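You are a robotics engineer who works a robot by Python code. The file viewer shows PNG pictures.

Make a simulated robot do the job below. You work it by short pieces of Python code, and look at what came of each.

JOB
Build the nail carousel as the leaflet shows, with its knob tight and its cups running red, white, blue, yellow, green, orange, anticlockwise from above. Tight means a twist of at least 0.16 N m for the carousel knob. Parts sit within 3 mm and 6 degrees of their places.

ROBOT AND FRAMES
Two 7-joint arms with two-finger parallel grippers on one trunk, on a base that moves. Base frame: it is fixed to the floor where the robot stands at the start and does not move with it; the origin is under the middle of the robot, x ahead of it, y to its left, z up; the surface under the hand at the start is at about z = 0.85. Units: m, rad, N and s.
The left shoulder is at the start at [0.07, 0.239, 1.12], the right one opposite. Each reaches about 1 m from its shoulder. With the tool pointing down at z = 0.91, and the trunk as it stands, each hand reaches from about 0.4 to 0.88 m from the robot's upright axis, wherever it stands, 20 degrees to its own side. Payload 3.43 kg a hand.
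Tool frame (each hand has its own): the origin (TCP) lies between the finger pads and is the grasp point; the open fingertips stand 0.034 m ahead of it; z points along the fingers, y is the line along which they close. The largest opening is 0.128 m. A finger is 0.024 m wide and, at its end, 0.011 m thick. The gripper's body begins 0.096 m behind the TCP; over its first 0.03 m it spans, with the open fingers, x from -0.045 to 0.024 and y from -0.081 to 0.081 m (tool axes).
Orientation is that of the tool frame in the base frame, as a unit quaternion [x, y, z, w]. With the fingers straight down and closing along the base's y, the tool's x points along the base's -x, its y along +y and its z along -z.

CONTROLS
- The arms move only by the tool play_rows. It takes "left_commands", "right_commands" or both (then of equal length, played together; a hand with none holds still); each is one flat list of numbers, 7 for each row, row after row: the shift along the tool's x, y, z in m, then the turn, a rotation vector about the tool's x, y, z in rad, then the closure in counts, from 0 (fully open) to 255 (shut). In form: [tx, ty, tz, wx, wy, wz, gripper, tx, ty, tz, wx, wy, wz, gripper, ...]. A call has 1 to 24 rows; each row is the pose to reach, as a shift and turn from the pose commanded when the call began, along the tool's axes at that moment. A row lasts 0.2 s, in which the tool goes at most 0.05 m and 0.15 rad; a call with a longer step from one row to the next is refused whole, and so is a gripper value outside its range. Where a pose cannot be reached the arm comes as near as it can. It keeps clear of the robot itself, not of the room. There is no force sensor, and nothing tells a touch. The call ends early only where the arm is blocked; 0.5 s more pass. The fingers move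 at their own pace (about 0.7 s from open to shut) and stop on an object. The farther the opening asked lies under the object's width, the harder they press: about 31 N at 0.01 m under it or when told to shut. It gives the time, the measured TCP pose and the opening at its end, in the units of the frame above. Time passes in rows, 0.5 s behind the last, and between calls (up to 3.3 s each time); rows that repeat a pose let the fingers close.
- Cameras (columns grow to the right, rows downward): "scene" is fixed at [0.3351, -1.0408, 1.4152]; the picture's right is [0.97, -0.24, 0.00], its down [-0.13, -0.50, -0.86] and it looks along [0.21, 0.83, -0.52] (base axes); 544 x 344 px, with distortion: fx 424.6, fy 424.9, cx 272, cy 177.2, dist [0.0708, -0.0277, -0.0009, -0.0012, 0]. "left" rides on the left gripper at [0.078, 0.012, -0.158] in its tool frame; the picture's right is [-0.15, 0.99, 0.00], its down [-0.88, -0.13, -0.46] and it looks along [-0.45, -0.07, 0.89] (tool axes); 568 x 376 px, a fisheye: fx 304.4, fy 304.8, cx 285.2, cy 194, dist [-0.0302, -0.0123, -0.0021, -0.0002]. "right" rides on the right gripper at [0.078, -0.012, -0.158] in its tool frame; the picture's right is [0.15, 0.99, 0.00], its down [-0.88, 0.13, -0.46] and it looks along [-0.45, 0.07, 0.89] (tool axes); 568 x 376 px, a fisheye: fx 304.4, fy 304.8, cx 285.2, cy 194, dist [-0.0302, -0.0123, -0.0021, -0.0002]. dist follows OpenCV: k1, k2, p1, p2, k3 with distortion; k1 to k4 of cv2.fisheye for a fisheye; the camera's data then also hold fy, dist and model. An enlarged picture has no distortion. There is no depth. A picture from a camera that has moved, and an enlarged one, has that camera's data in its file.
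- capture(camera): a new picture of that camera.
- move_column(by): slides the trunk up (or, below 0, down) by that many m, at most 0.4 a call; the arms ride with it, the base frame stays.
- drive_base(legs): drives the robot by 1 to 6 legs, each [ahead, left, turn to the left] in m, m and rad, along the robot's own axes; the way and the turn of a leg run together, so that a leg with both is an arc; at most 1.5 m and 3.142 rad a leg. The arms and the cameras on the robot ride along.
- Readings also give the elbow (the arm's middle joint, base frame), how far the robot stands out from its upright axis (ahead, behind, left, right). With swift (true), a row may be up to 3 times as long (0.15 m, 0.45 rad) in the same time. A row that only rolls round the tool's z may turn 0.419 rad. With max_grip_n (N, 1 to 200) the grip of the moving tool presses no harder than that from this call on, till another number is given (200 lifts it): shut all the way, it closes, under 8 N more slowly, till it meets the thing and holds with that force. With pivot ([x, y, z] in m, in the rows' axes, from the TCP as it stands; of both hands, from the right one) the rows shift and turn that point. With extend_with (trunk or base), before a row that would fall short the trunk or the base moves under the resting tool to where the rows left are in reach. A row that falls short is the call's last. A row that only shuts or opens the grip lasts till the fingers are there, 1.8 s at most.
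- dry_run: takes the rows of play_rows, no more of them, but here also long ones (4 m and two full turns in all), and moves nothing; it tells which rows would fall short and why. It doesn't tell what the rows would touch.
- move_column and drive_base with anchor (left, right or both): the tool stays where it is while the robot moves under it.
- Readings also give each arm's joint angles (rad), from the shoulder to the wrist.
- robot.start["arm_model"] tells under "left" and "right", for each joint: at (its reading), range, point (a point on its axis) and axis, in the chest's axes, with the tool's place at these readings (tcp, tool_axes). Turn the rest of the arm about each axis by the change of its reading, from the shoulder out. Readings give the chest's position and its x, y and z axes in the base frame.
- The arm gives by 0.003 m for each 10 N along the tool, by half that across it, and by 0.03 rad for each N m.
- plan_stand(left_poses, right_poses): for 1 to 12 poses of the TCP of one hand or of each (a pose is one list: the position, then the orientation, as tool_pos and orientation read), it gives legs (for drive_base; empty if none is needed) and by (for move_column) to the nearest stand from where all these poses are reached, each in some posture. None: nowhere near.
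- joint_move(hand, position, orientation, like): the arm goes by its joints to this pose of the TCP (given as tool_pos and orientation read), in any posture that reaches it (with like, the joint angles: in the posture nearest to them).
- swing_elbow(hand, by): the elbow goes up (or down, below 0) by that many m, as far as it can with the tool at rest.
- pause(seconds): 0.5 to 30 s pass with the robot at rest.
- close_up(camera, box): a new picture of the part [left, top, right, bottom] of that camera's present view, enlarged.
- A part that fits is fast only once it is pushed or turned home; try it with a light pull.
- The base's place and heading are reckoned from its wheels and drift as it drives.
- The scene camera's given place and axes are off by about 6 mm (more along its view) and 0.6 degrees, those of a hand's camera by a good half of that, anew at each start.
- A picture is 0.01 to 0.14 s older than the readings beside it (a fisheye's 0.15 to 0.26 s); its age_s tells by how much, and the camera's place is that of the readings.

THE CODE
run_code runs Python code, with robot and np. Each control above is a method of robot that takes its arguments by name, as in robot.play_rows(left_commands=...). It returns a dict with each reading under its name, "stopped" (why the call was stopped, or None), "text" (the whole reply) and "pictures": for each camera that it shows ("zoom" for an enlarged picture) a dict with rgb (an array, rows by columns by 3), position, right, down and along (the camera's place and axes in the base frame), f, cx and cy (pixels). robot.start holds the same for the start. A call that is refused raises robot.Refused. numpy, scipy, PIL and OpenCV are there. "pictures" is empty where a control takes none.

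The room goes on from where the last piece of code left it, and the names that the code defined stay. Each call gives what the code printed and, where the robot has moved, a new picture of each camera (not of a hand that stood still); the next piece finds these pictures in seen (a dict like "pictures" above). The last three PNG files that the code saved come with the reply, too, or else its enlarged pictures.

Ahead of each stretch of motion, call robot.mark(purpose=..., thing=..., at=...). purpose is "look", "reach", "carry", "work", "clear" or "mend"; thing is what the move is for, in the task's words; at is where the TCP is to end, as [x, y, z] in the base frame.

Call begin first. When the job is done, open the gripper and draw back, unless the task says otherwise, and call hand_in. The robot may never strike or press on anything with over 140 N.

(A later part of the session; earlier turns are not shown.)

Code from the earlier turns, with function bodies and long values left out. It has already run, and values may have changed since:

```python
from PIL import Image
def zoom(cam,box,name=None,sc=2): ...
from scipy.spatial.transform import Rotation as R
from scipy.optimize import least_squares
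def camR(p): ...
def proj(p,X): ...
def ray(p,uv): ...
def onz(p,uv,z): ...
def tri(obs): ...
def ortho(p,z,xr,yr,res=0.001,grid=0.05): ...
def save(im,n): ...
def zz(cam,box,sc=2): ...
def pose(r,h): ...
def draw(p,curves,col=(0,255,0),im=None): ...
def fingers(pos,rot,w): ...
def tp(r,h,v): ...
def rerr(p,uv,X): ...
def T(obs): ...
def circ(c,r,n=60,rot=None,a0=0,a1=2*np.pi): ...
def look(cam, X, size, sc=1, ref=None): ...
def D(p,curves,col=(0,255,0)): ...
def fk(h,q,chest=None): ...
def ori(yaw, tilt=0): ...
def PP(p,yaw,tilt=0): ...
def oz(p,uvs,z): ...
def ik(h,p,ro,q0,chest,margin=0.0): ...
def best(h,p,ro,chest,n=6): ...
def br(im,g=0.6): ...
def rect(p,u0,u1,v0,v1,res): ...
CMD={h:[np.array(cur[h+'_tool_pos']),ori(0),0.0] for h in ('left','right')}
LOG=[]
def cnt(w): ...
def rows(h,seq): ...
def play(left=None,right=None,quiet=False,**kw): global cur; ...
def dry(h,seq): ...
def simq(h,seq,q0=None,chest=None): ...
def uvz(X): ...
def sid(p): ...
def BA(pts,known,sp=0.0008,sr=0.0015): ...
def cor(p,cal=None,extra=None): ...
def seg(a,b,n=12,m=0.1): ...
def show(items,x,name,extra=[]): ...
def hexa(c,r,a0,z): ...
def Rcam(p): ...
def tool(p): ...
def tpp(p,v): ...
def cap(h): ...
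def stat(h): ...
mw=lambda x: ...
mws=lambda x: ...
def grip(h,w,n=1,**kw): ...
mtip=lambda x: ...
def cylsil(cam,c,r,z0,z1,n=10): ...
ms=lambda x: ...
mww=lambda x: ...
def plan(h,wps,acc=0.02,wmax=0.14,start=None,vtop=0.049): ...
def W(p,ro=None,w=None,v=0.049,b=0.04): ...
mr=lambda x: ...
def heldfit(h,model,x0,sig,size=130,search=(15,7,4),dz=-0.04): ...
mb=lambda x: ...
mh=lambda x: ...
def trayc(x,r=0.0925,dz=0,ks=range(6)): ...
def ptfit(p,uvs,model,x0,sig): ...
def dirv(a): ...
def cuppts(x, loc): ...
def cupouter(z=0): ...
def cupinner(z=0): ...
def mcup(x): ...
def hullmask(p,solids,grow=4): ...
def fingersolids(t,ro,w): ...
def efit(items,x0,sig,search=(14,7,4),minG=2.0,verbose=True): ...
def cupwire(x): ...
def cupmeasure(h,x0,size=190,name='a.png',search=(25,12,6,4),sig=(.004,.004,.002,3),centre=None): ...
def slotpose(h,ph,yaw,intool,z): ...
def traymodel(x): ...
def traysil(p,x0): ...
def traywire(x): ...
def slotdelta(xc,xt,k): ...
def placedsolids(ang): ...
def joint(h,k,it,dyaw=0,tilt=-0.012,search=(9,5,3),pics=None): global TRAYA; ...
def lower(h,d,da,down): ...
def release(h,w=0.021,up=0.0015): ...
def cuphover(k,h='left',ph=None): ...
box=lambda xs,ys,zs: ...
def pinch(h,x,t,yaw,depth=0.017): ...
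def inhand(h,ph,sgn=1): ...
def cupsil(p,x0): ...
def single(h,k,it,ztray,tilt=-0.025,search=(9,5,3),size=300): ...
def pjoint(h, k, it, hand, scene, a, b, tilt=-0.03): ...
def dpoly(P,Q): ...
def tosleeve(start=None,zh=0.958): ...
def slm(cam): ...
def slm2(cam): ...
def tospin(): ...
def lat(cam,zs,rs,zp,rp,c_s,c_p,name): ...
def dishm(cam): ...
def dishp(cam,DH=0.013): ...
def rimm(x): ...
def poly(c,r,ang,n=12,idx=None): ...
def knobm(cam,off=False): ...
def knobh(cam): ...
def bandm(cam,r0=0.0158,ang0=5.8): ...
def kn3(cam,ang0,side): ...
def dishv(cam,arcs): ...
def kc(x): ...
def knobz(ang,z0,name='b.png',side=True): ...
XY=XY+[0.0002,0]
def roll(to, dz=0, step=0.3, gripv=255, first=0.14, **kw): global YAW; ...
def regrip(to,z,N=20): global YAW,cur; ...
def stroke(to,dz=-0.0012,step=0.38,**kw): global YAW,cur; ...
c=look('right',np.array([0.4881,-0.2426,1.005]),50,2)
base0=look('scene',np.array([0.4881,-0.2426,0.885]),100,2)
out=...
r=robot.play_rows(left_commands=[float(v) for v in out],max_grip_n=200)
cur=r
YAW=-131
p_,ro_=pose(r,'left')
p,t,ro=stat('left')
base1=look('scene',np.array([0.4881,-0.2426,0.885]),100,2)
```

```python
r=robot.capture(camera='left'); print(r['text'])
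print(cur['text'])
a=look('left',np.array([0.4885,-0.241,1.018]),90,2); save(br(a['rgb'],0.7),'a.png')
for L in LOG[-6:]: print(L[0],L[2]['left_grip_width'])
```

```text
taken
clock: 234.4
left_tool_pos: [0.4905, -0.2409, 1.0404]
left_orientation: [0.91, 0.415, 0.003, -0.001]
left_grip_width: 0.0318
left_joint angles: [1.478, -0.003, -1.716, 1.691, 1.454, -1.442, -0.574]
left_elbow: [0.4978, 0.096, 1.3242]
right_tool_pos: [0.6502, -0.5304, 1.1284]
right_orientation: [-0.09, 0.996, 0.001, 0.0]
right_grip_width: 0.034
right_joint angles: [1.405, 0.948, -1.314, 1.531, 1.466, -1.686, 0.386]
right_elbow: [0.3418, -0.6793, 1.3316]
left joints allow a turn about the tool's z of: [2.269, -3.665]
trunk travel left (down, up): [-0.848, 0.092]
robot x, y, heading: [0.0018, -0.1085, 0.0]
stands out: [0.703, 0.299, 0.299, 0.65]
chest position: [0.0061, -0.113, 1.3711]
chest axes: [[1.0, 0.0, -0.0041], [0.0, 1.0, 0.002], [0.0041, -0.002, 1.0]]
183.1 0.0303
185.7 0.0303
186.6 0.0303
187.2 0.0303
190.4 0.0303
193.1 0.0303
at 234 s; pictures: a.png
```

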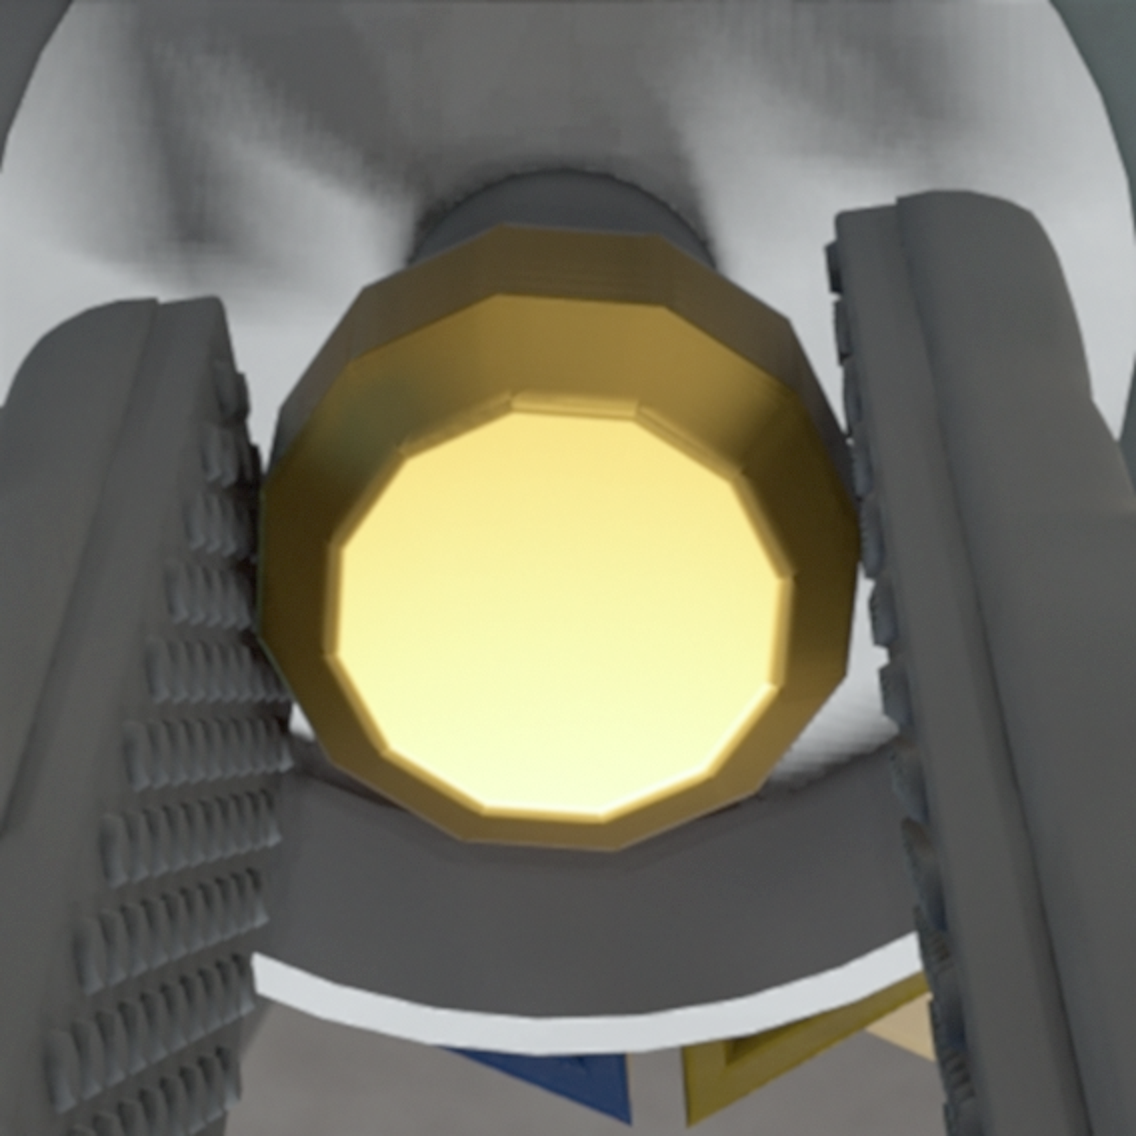

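```python
boxes=[[90,0,230,140],[380,20,540,180],[340,110,480,250],[60,110,200,250]]
Z0=[zz('left',[float(v) for v in bx],1) for bx in boxes]
kb0=look('scene',np.array([0.4881,-0.2426,1.012]),60,2)
robot.mark(purpose='clear',thing='carousel knob',at=[float(XY[0]),float(XY[1]),1.10])
p0,r0,_=CMD['left']; play(left=[(p0,r0,cnt(0.044))])
Z1=[zz('left',[float(v) for v in bx],1) for bx in boxes]
kb1=look('scene',np.array([0.4881,-0.2426,1.012]),60,2)
import cv2
obs=[]
for z0,z1 in zip(Z0,Z1):
    g0_,g1_=[cv2.GaussianBlur(cv2.cvtColor(z['rgb'],cv2.COLOR_RGB2GRAY),(0,0),1.2) for z in (z0,z1)]
    g1_=np.clip(g1_.astype(float)*g0_.mean()/g1_.mean(),0,255).astype(np.uint8)
    pts=cv2.goodFeaturesToTrack(g0_,40,0.05,15); nx,st_,er=cv2.calcOpticalFlowPyrLK(g0_,g1_,pts,None,winSize=(31,31))
    for u0,u1,s_ in zip(pts[:,0],nx[:,0],st_[:,0]):
        if s_: obs.append((z0,z1,u0,u1))
    print(np.median(nx[:,0]-pts[:,0],0), z0['f'],z0['cx'],z1['cx'])
def f(y):
    out=[]; ro_=R.from_rotvec(y[:3]*1e-3); c_=CMD['left'][0]
    for z0,z1,u0,u1 in obs:
        X=oz(z0,u0,0.865); X1=ro_.inv().apply(X-c_-y[3:]*1e-3)+c_
        out.append(proj(cor(z0),X1)+[z1['cx']-z0['cx'],z1['cy']-z0['cy']]-u1)
    return np.concatenate(out+[y[3:]/2])
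s_=least_squares(f,np.zeros(6),loss='cauchy',f_scale=0.5); print('hand moved by: rot mrad',s_.x[:3].round(2),'mm',s_.x[3:].round(2),'med',np.median(np.abs(s_.fun)))
x=knobz(22,0.9995)
save(np.hstack([br(k['rgb'][180:520,380:720],0.8) for k in (kb0,kb1)]),'k.png')
```

```text
["left joints allow a turn about the tool's z of: [2.269, -3.665]"]
left rows 1 at [ 0.4904 -0.2413  1.0404] err mm [ 1.8 -1.5 -0.1] rot [ 4. -5.  1.] w 0.0442 q [1.478, -0.005, -1.716, 1.691, 1.456, -1.442, -0.576] chest z 1.3709
[-4.4659  2.5766] 724.9 702.5 702.5
[ -1.6387 -12.2953] 476.7 -154.2 -154.2
[-1.2891 -5.3477] 935.5 -170.7 -170.7
[-1.0159  6.9818] 815.0 802.6 802.6
hand moved by: rot mrad [  1.11  -4.15 -17.95] mm [-0.05 -1.66 -0.1 ] med 0.318939967750282
fit [ 0.4881  0.9995 23.163 ] n 125 inl 0.62 med 0.73
fit [ 0.4883 -0.2422  0.998   0.0028  0.0006  0.0427] n 85 inl 0.99 med 0.28
knob bottom z 0.99949 x 0.48814 ang 23.2
at 235 s; pictures: scene, left, b.png, k.png
```

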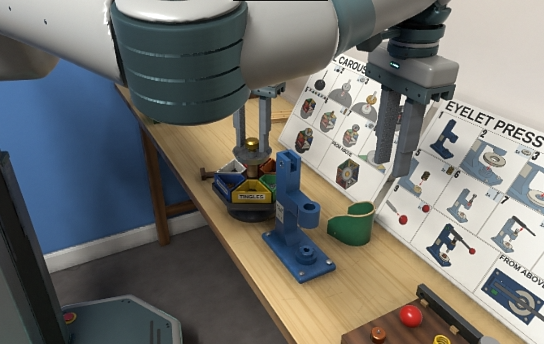

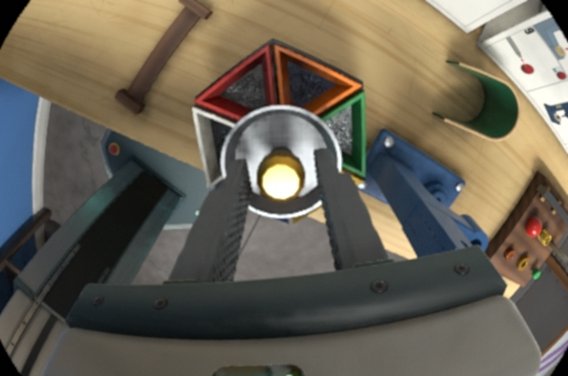

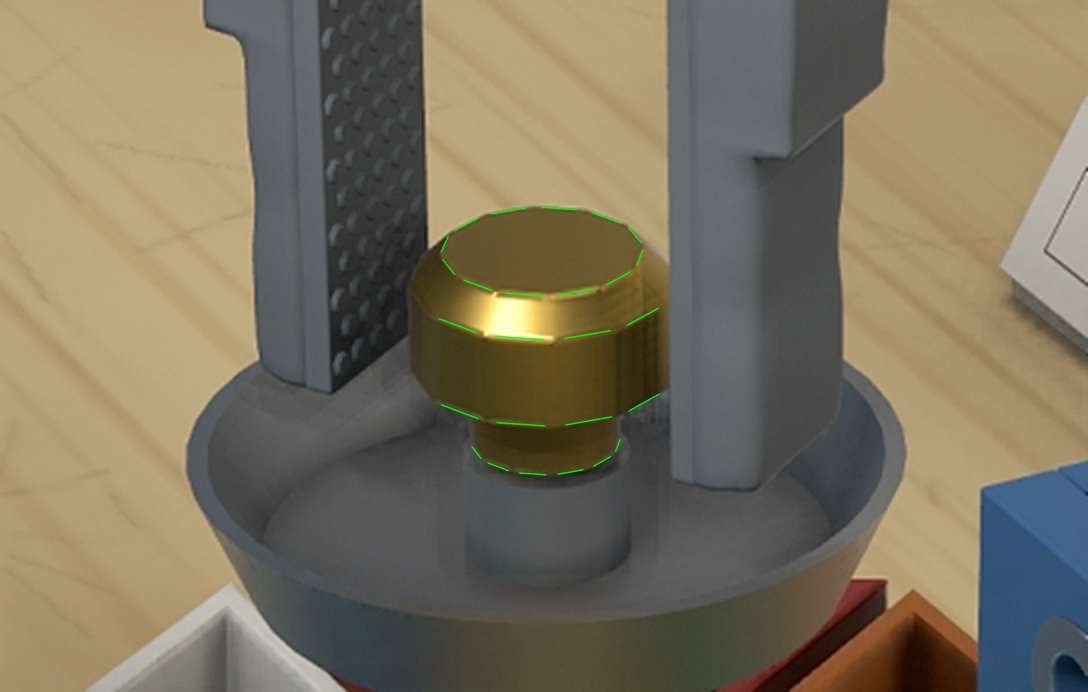

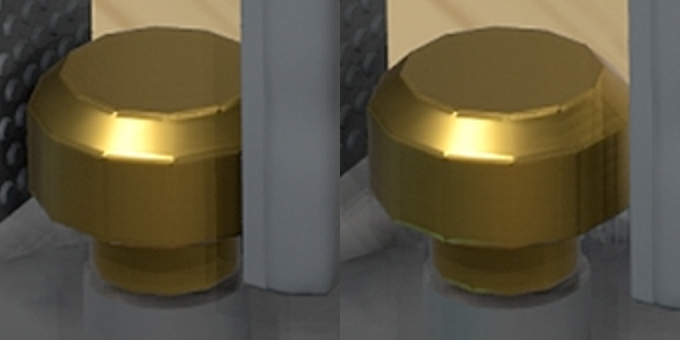

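```python
p0=CMD['left'][0]; END=np.array([0.51,-0.08,1.17])
sq=plan('left',[W(p0+[0,0,0.06],b=0.025),W(END,ori(-110),w=0.10)])
dry('left',sq)
robot.mark(purpose='clear',thing='carousel knob',at=[float(v) for v in END])
play(left=sq)
a=look('left',np.array([0.4881,-0.2426,0.95]),170,2); b=look('scene',np.array([0.4881,-0.2426,0.935]),170,2); c=look('right',np.array([0.4881,-0.2426,0.95]),130,2)
save(br(a['rgb'],0.8),'a.png');save(br(b['rgb'],0.8),'b.png');save(br(c['rgb'],0.8),'c.png')
```

```text
left 8 every row is in reach
["left joints allow a turn about the tool's z of: [2.618, -3.316]"]
left rows 8 at [ 0.5107 -0.0813  1.1696] err mm [ 0.7 -1.3 -0.4] rot [ 3. -8. -2.] w 0.1002 q [1.656, 0.377, -1.566, 1.977, 1.648, -1.574, -0.319] chest z 1.3688
at 237 s; pictures: scene, left, a.png, b.png, c.png
```

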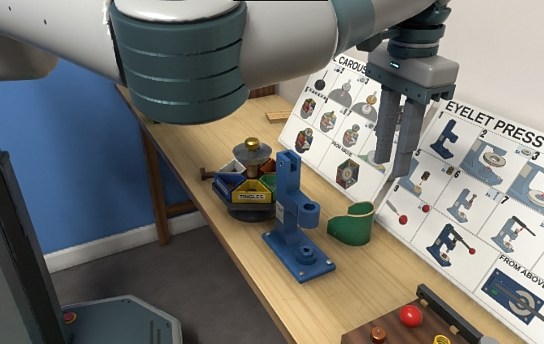

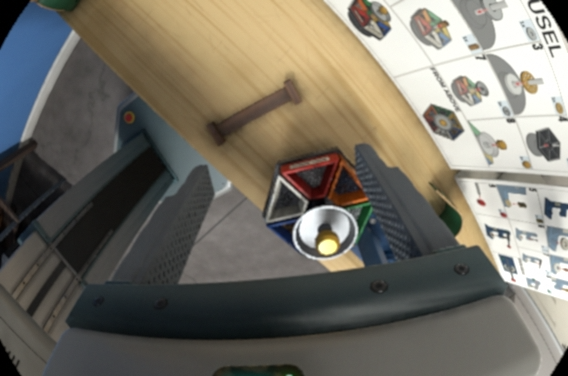

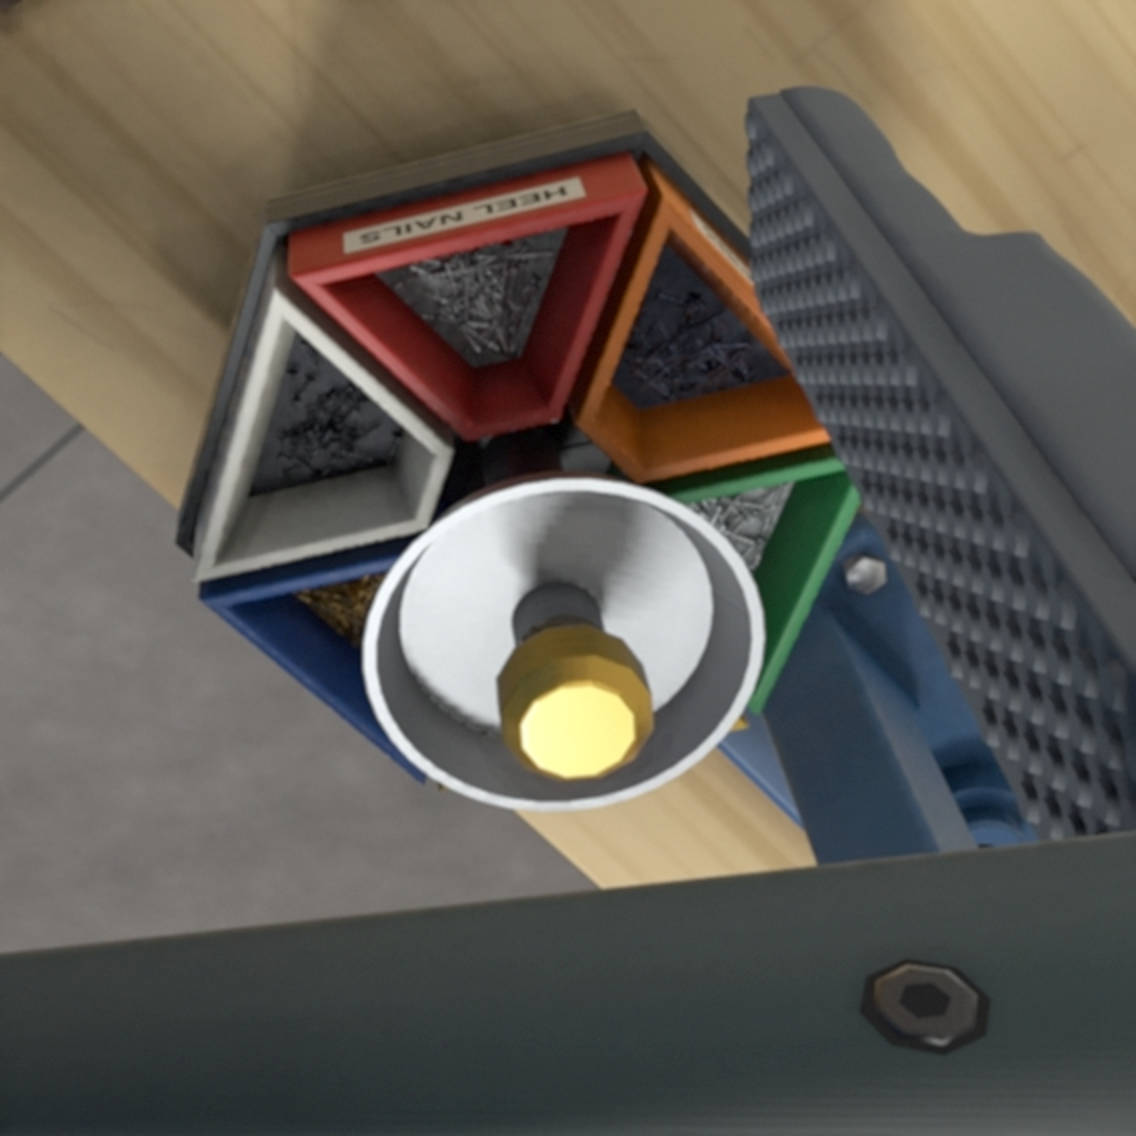

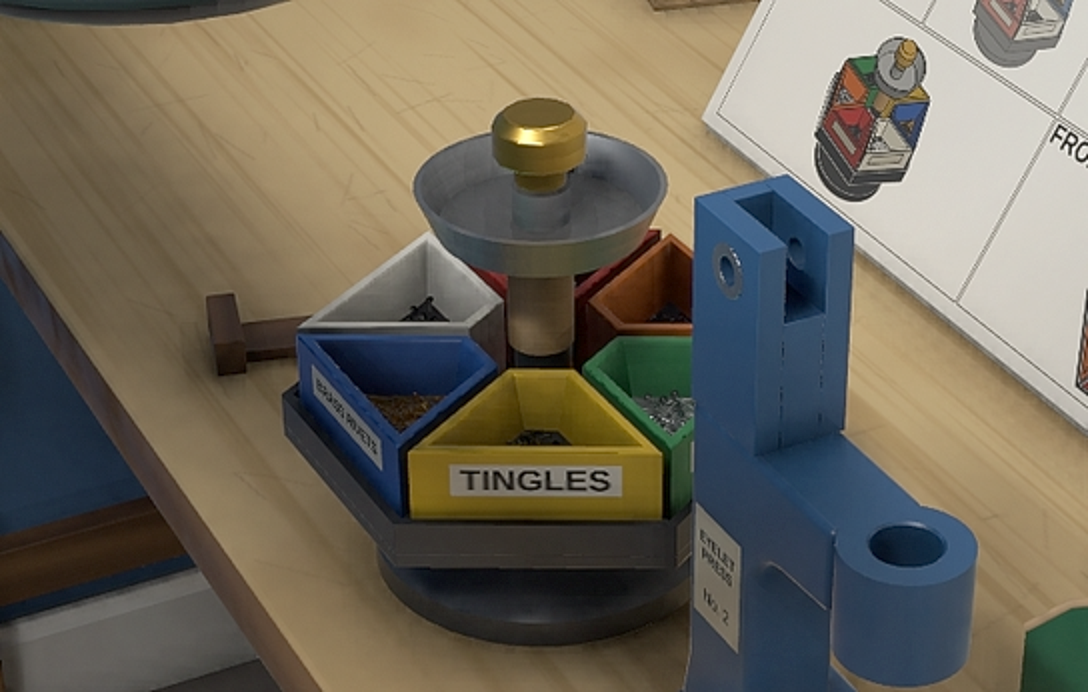

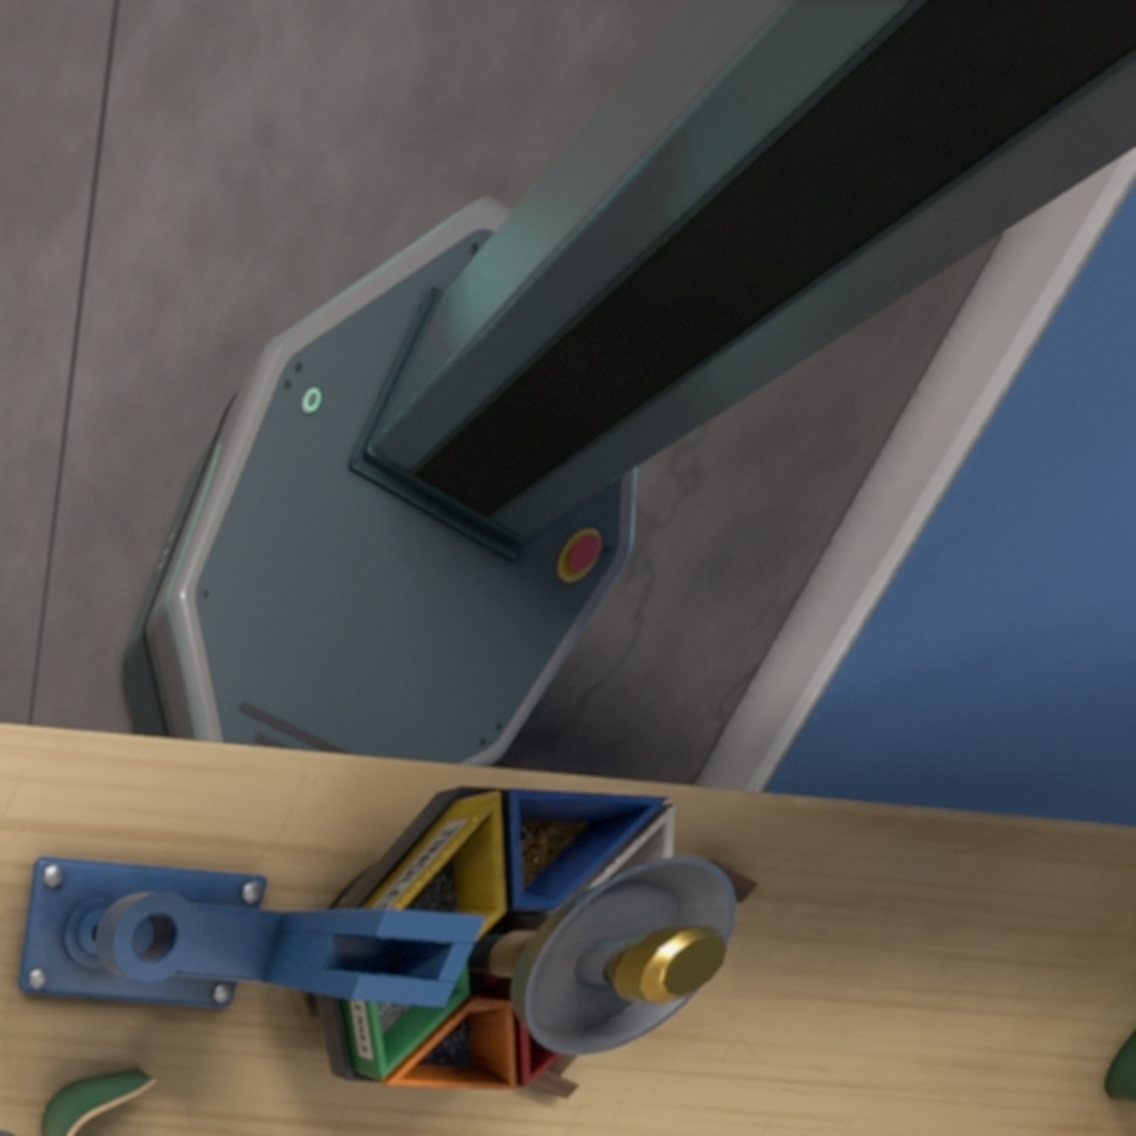

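```python
x=knobz(23,0.9995)
s0=robot.start['pictures']['scene']['rgb']; s1=robot.capture(camera='scene')['pictures']['scene']['rgb']
save(np.vstack([np.array(Image.fromarray(s).resize((1088,688),Image.BICUBIC)) for s in (s0,s1)]),'cmp.png')
```

```text
fit [ 0.4881  0.9995 23.0612] n 125 inl 0.7 med 0.61
fit [ 0.4883 -0.2422  0.998   0.0026  0.0006  0.0427] n 90 inl 0.99 med 0.33
knob bottom z 0.9995 x 0.48811 ang 23.1
at 237 s; pictures: b.png, cmp.png
```

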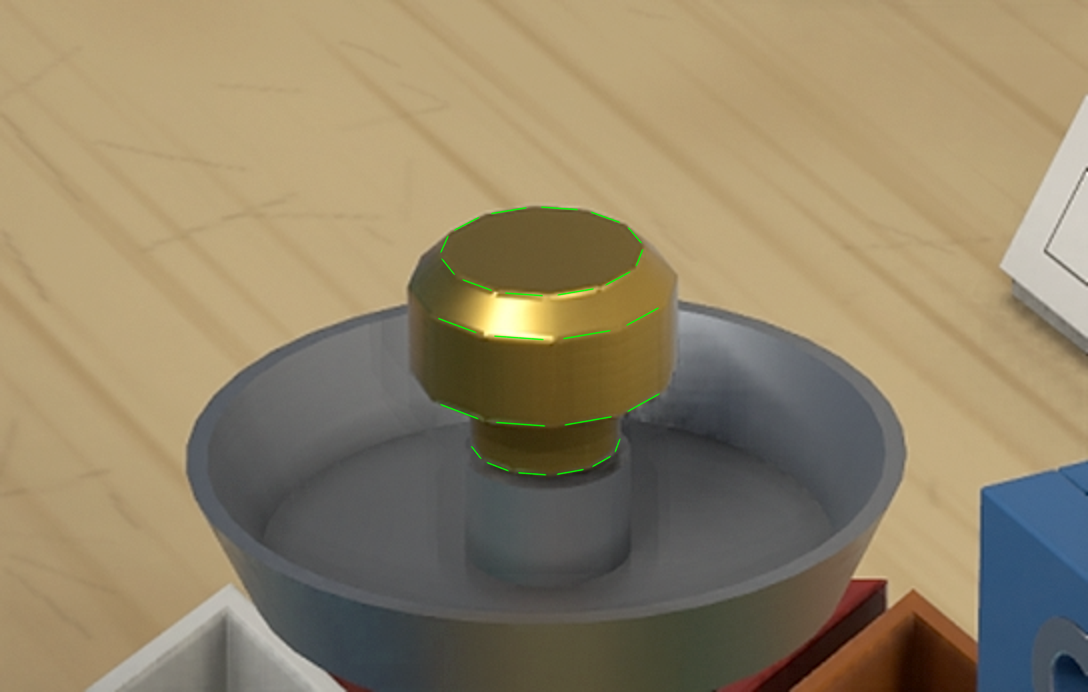

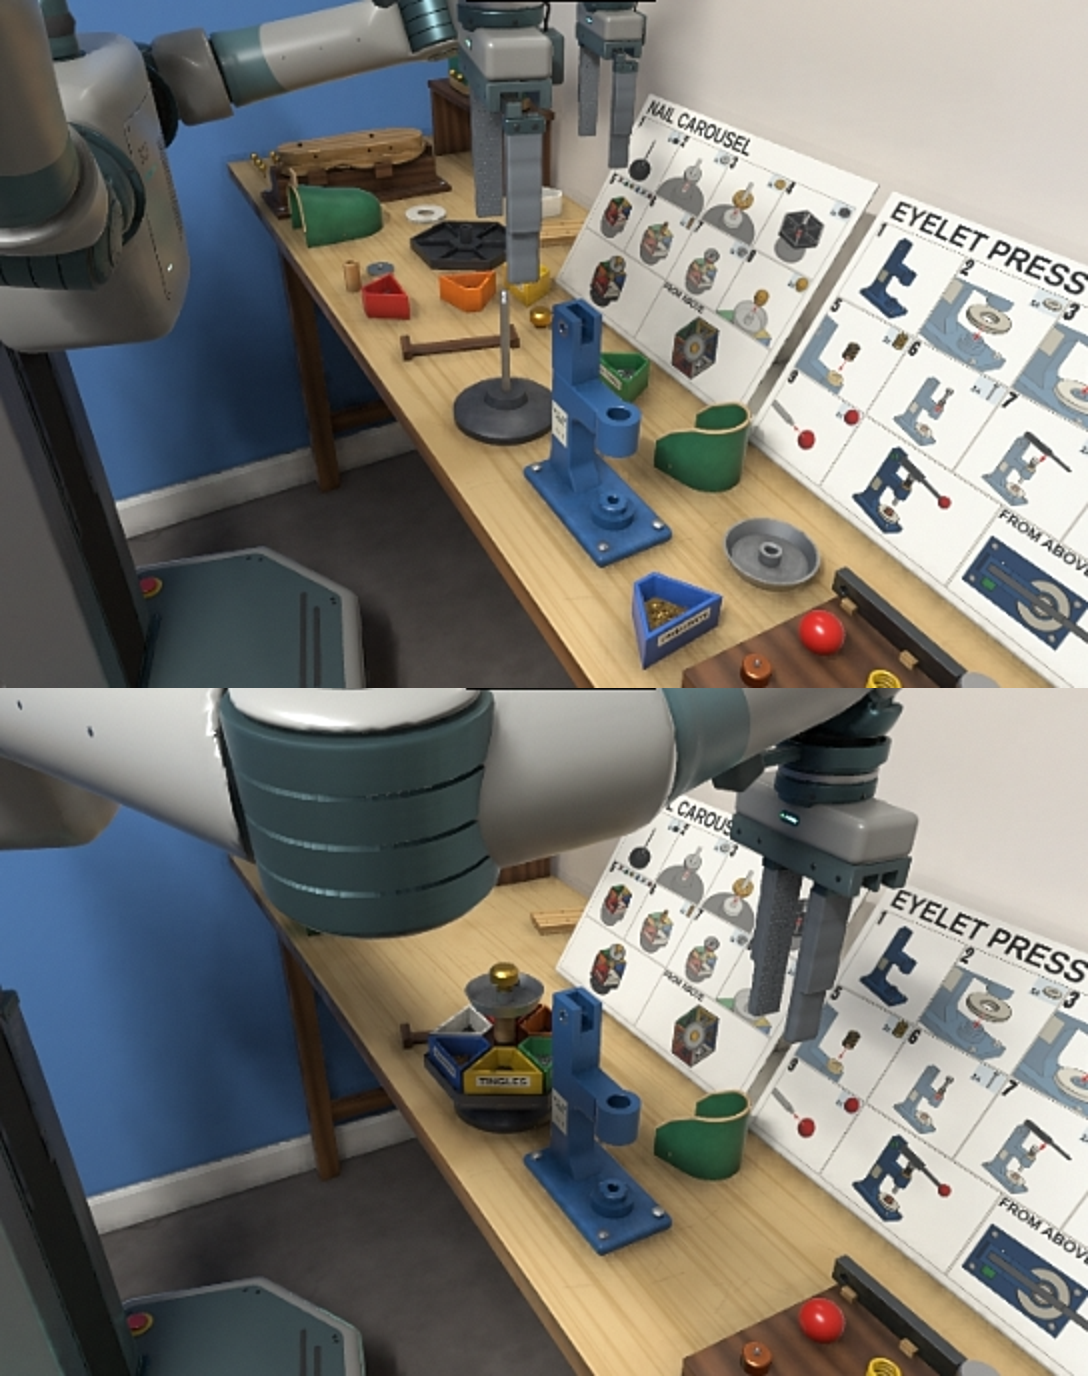

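Request:
hand_in()

```text
Handed in.
```

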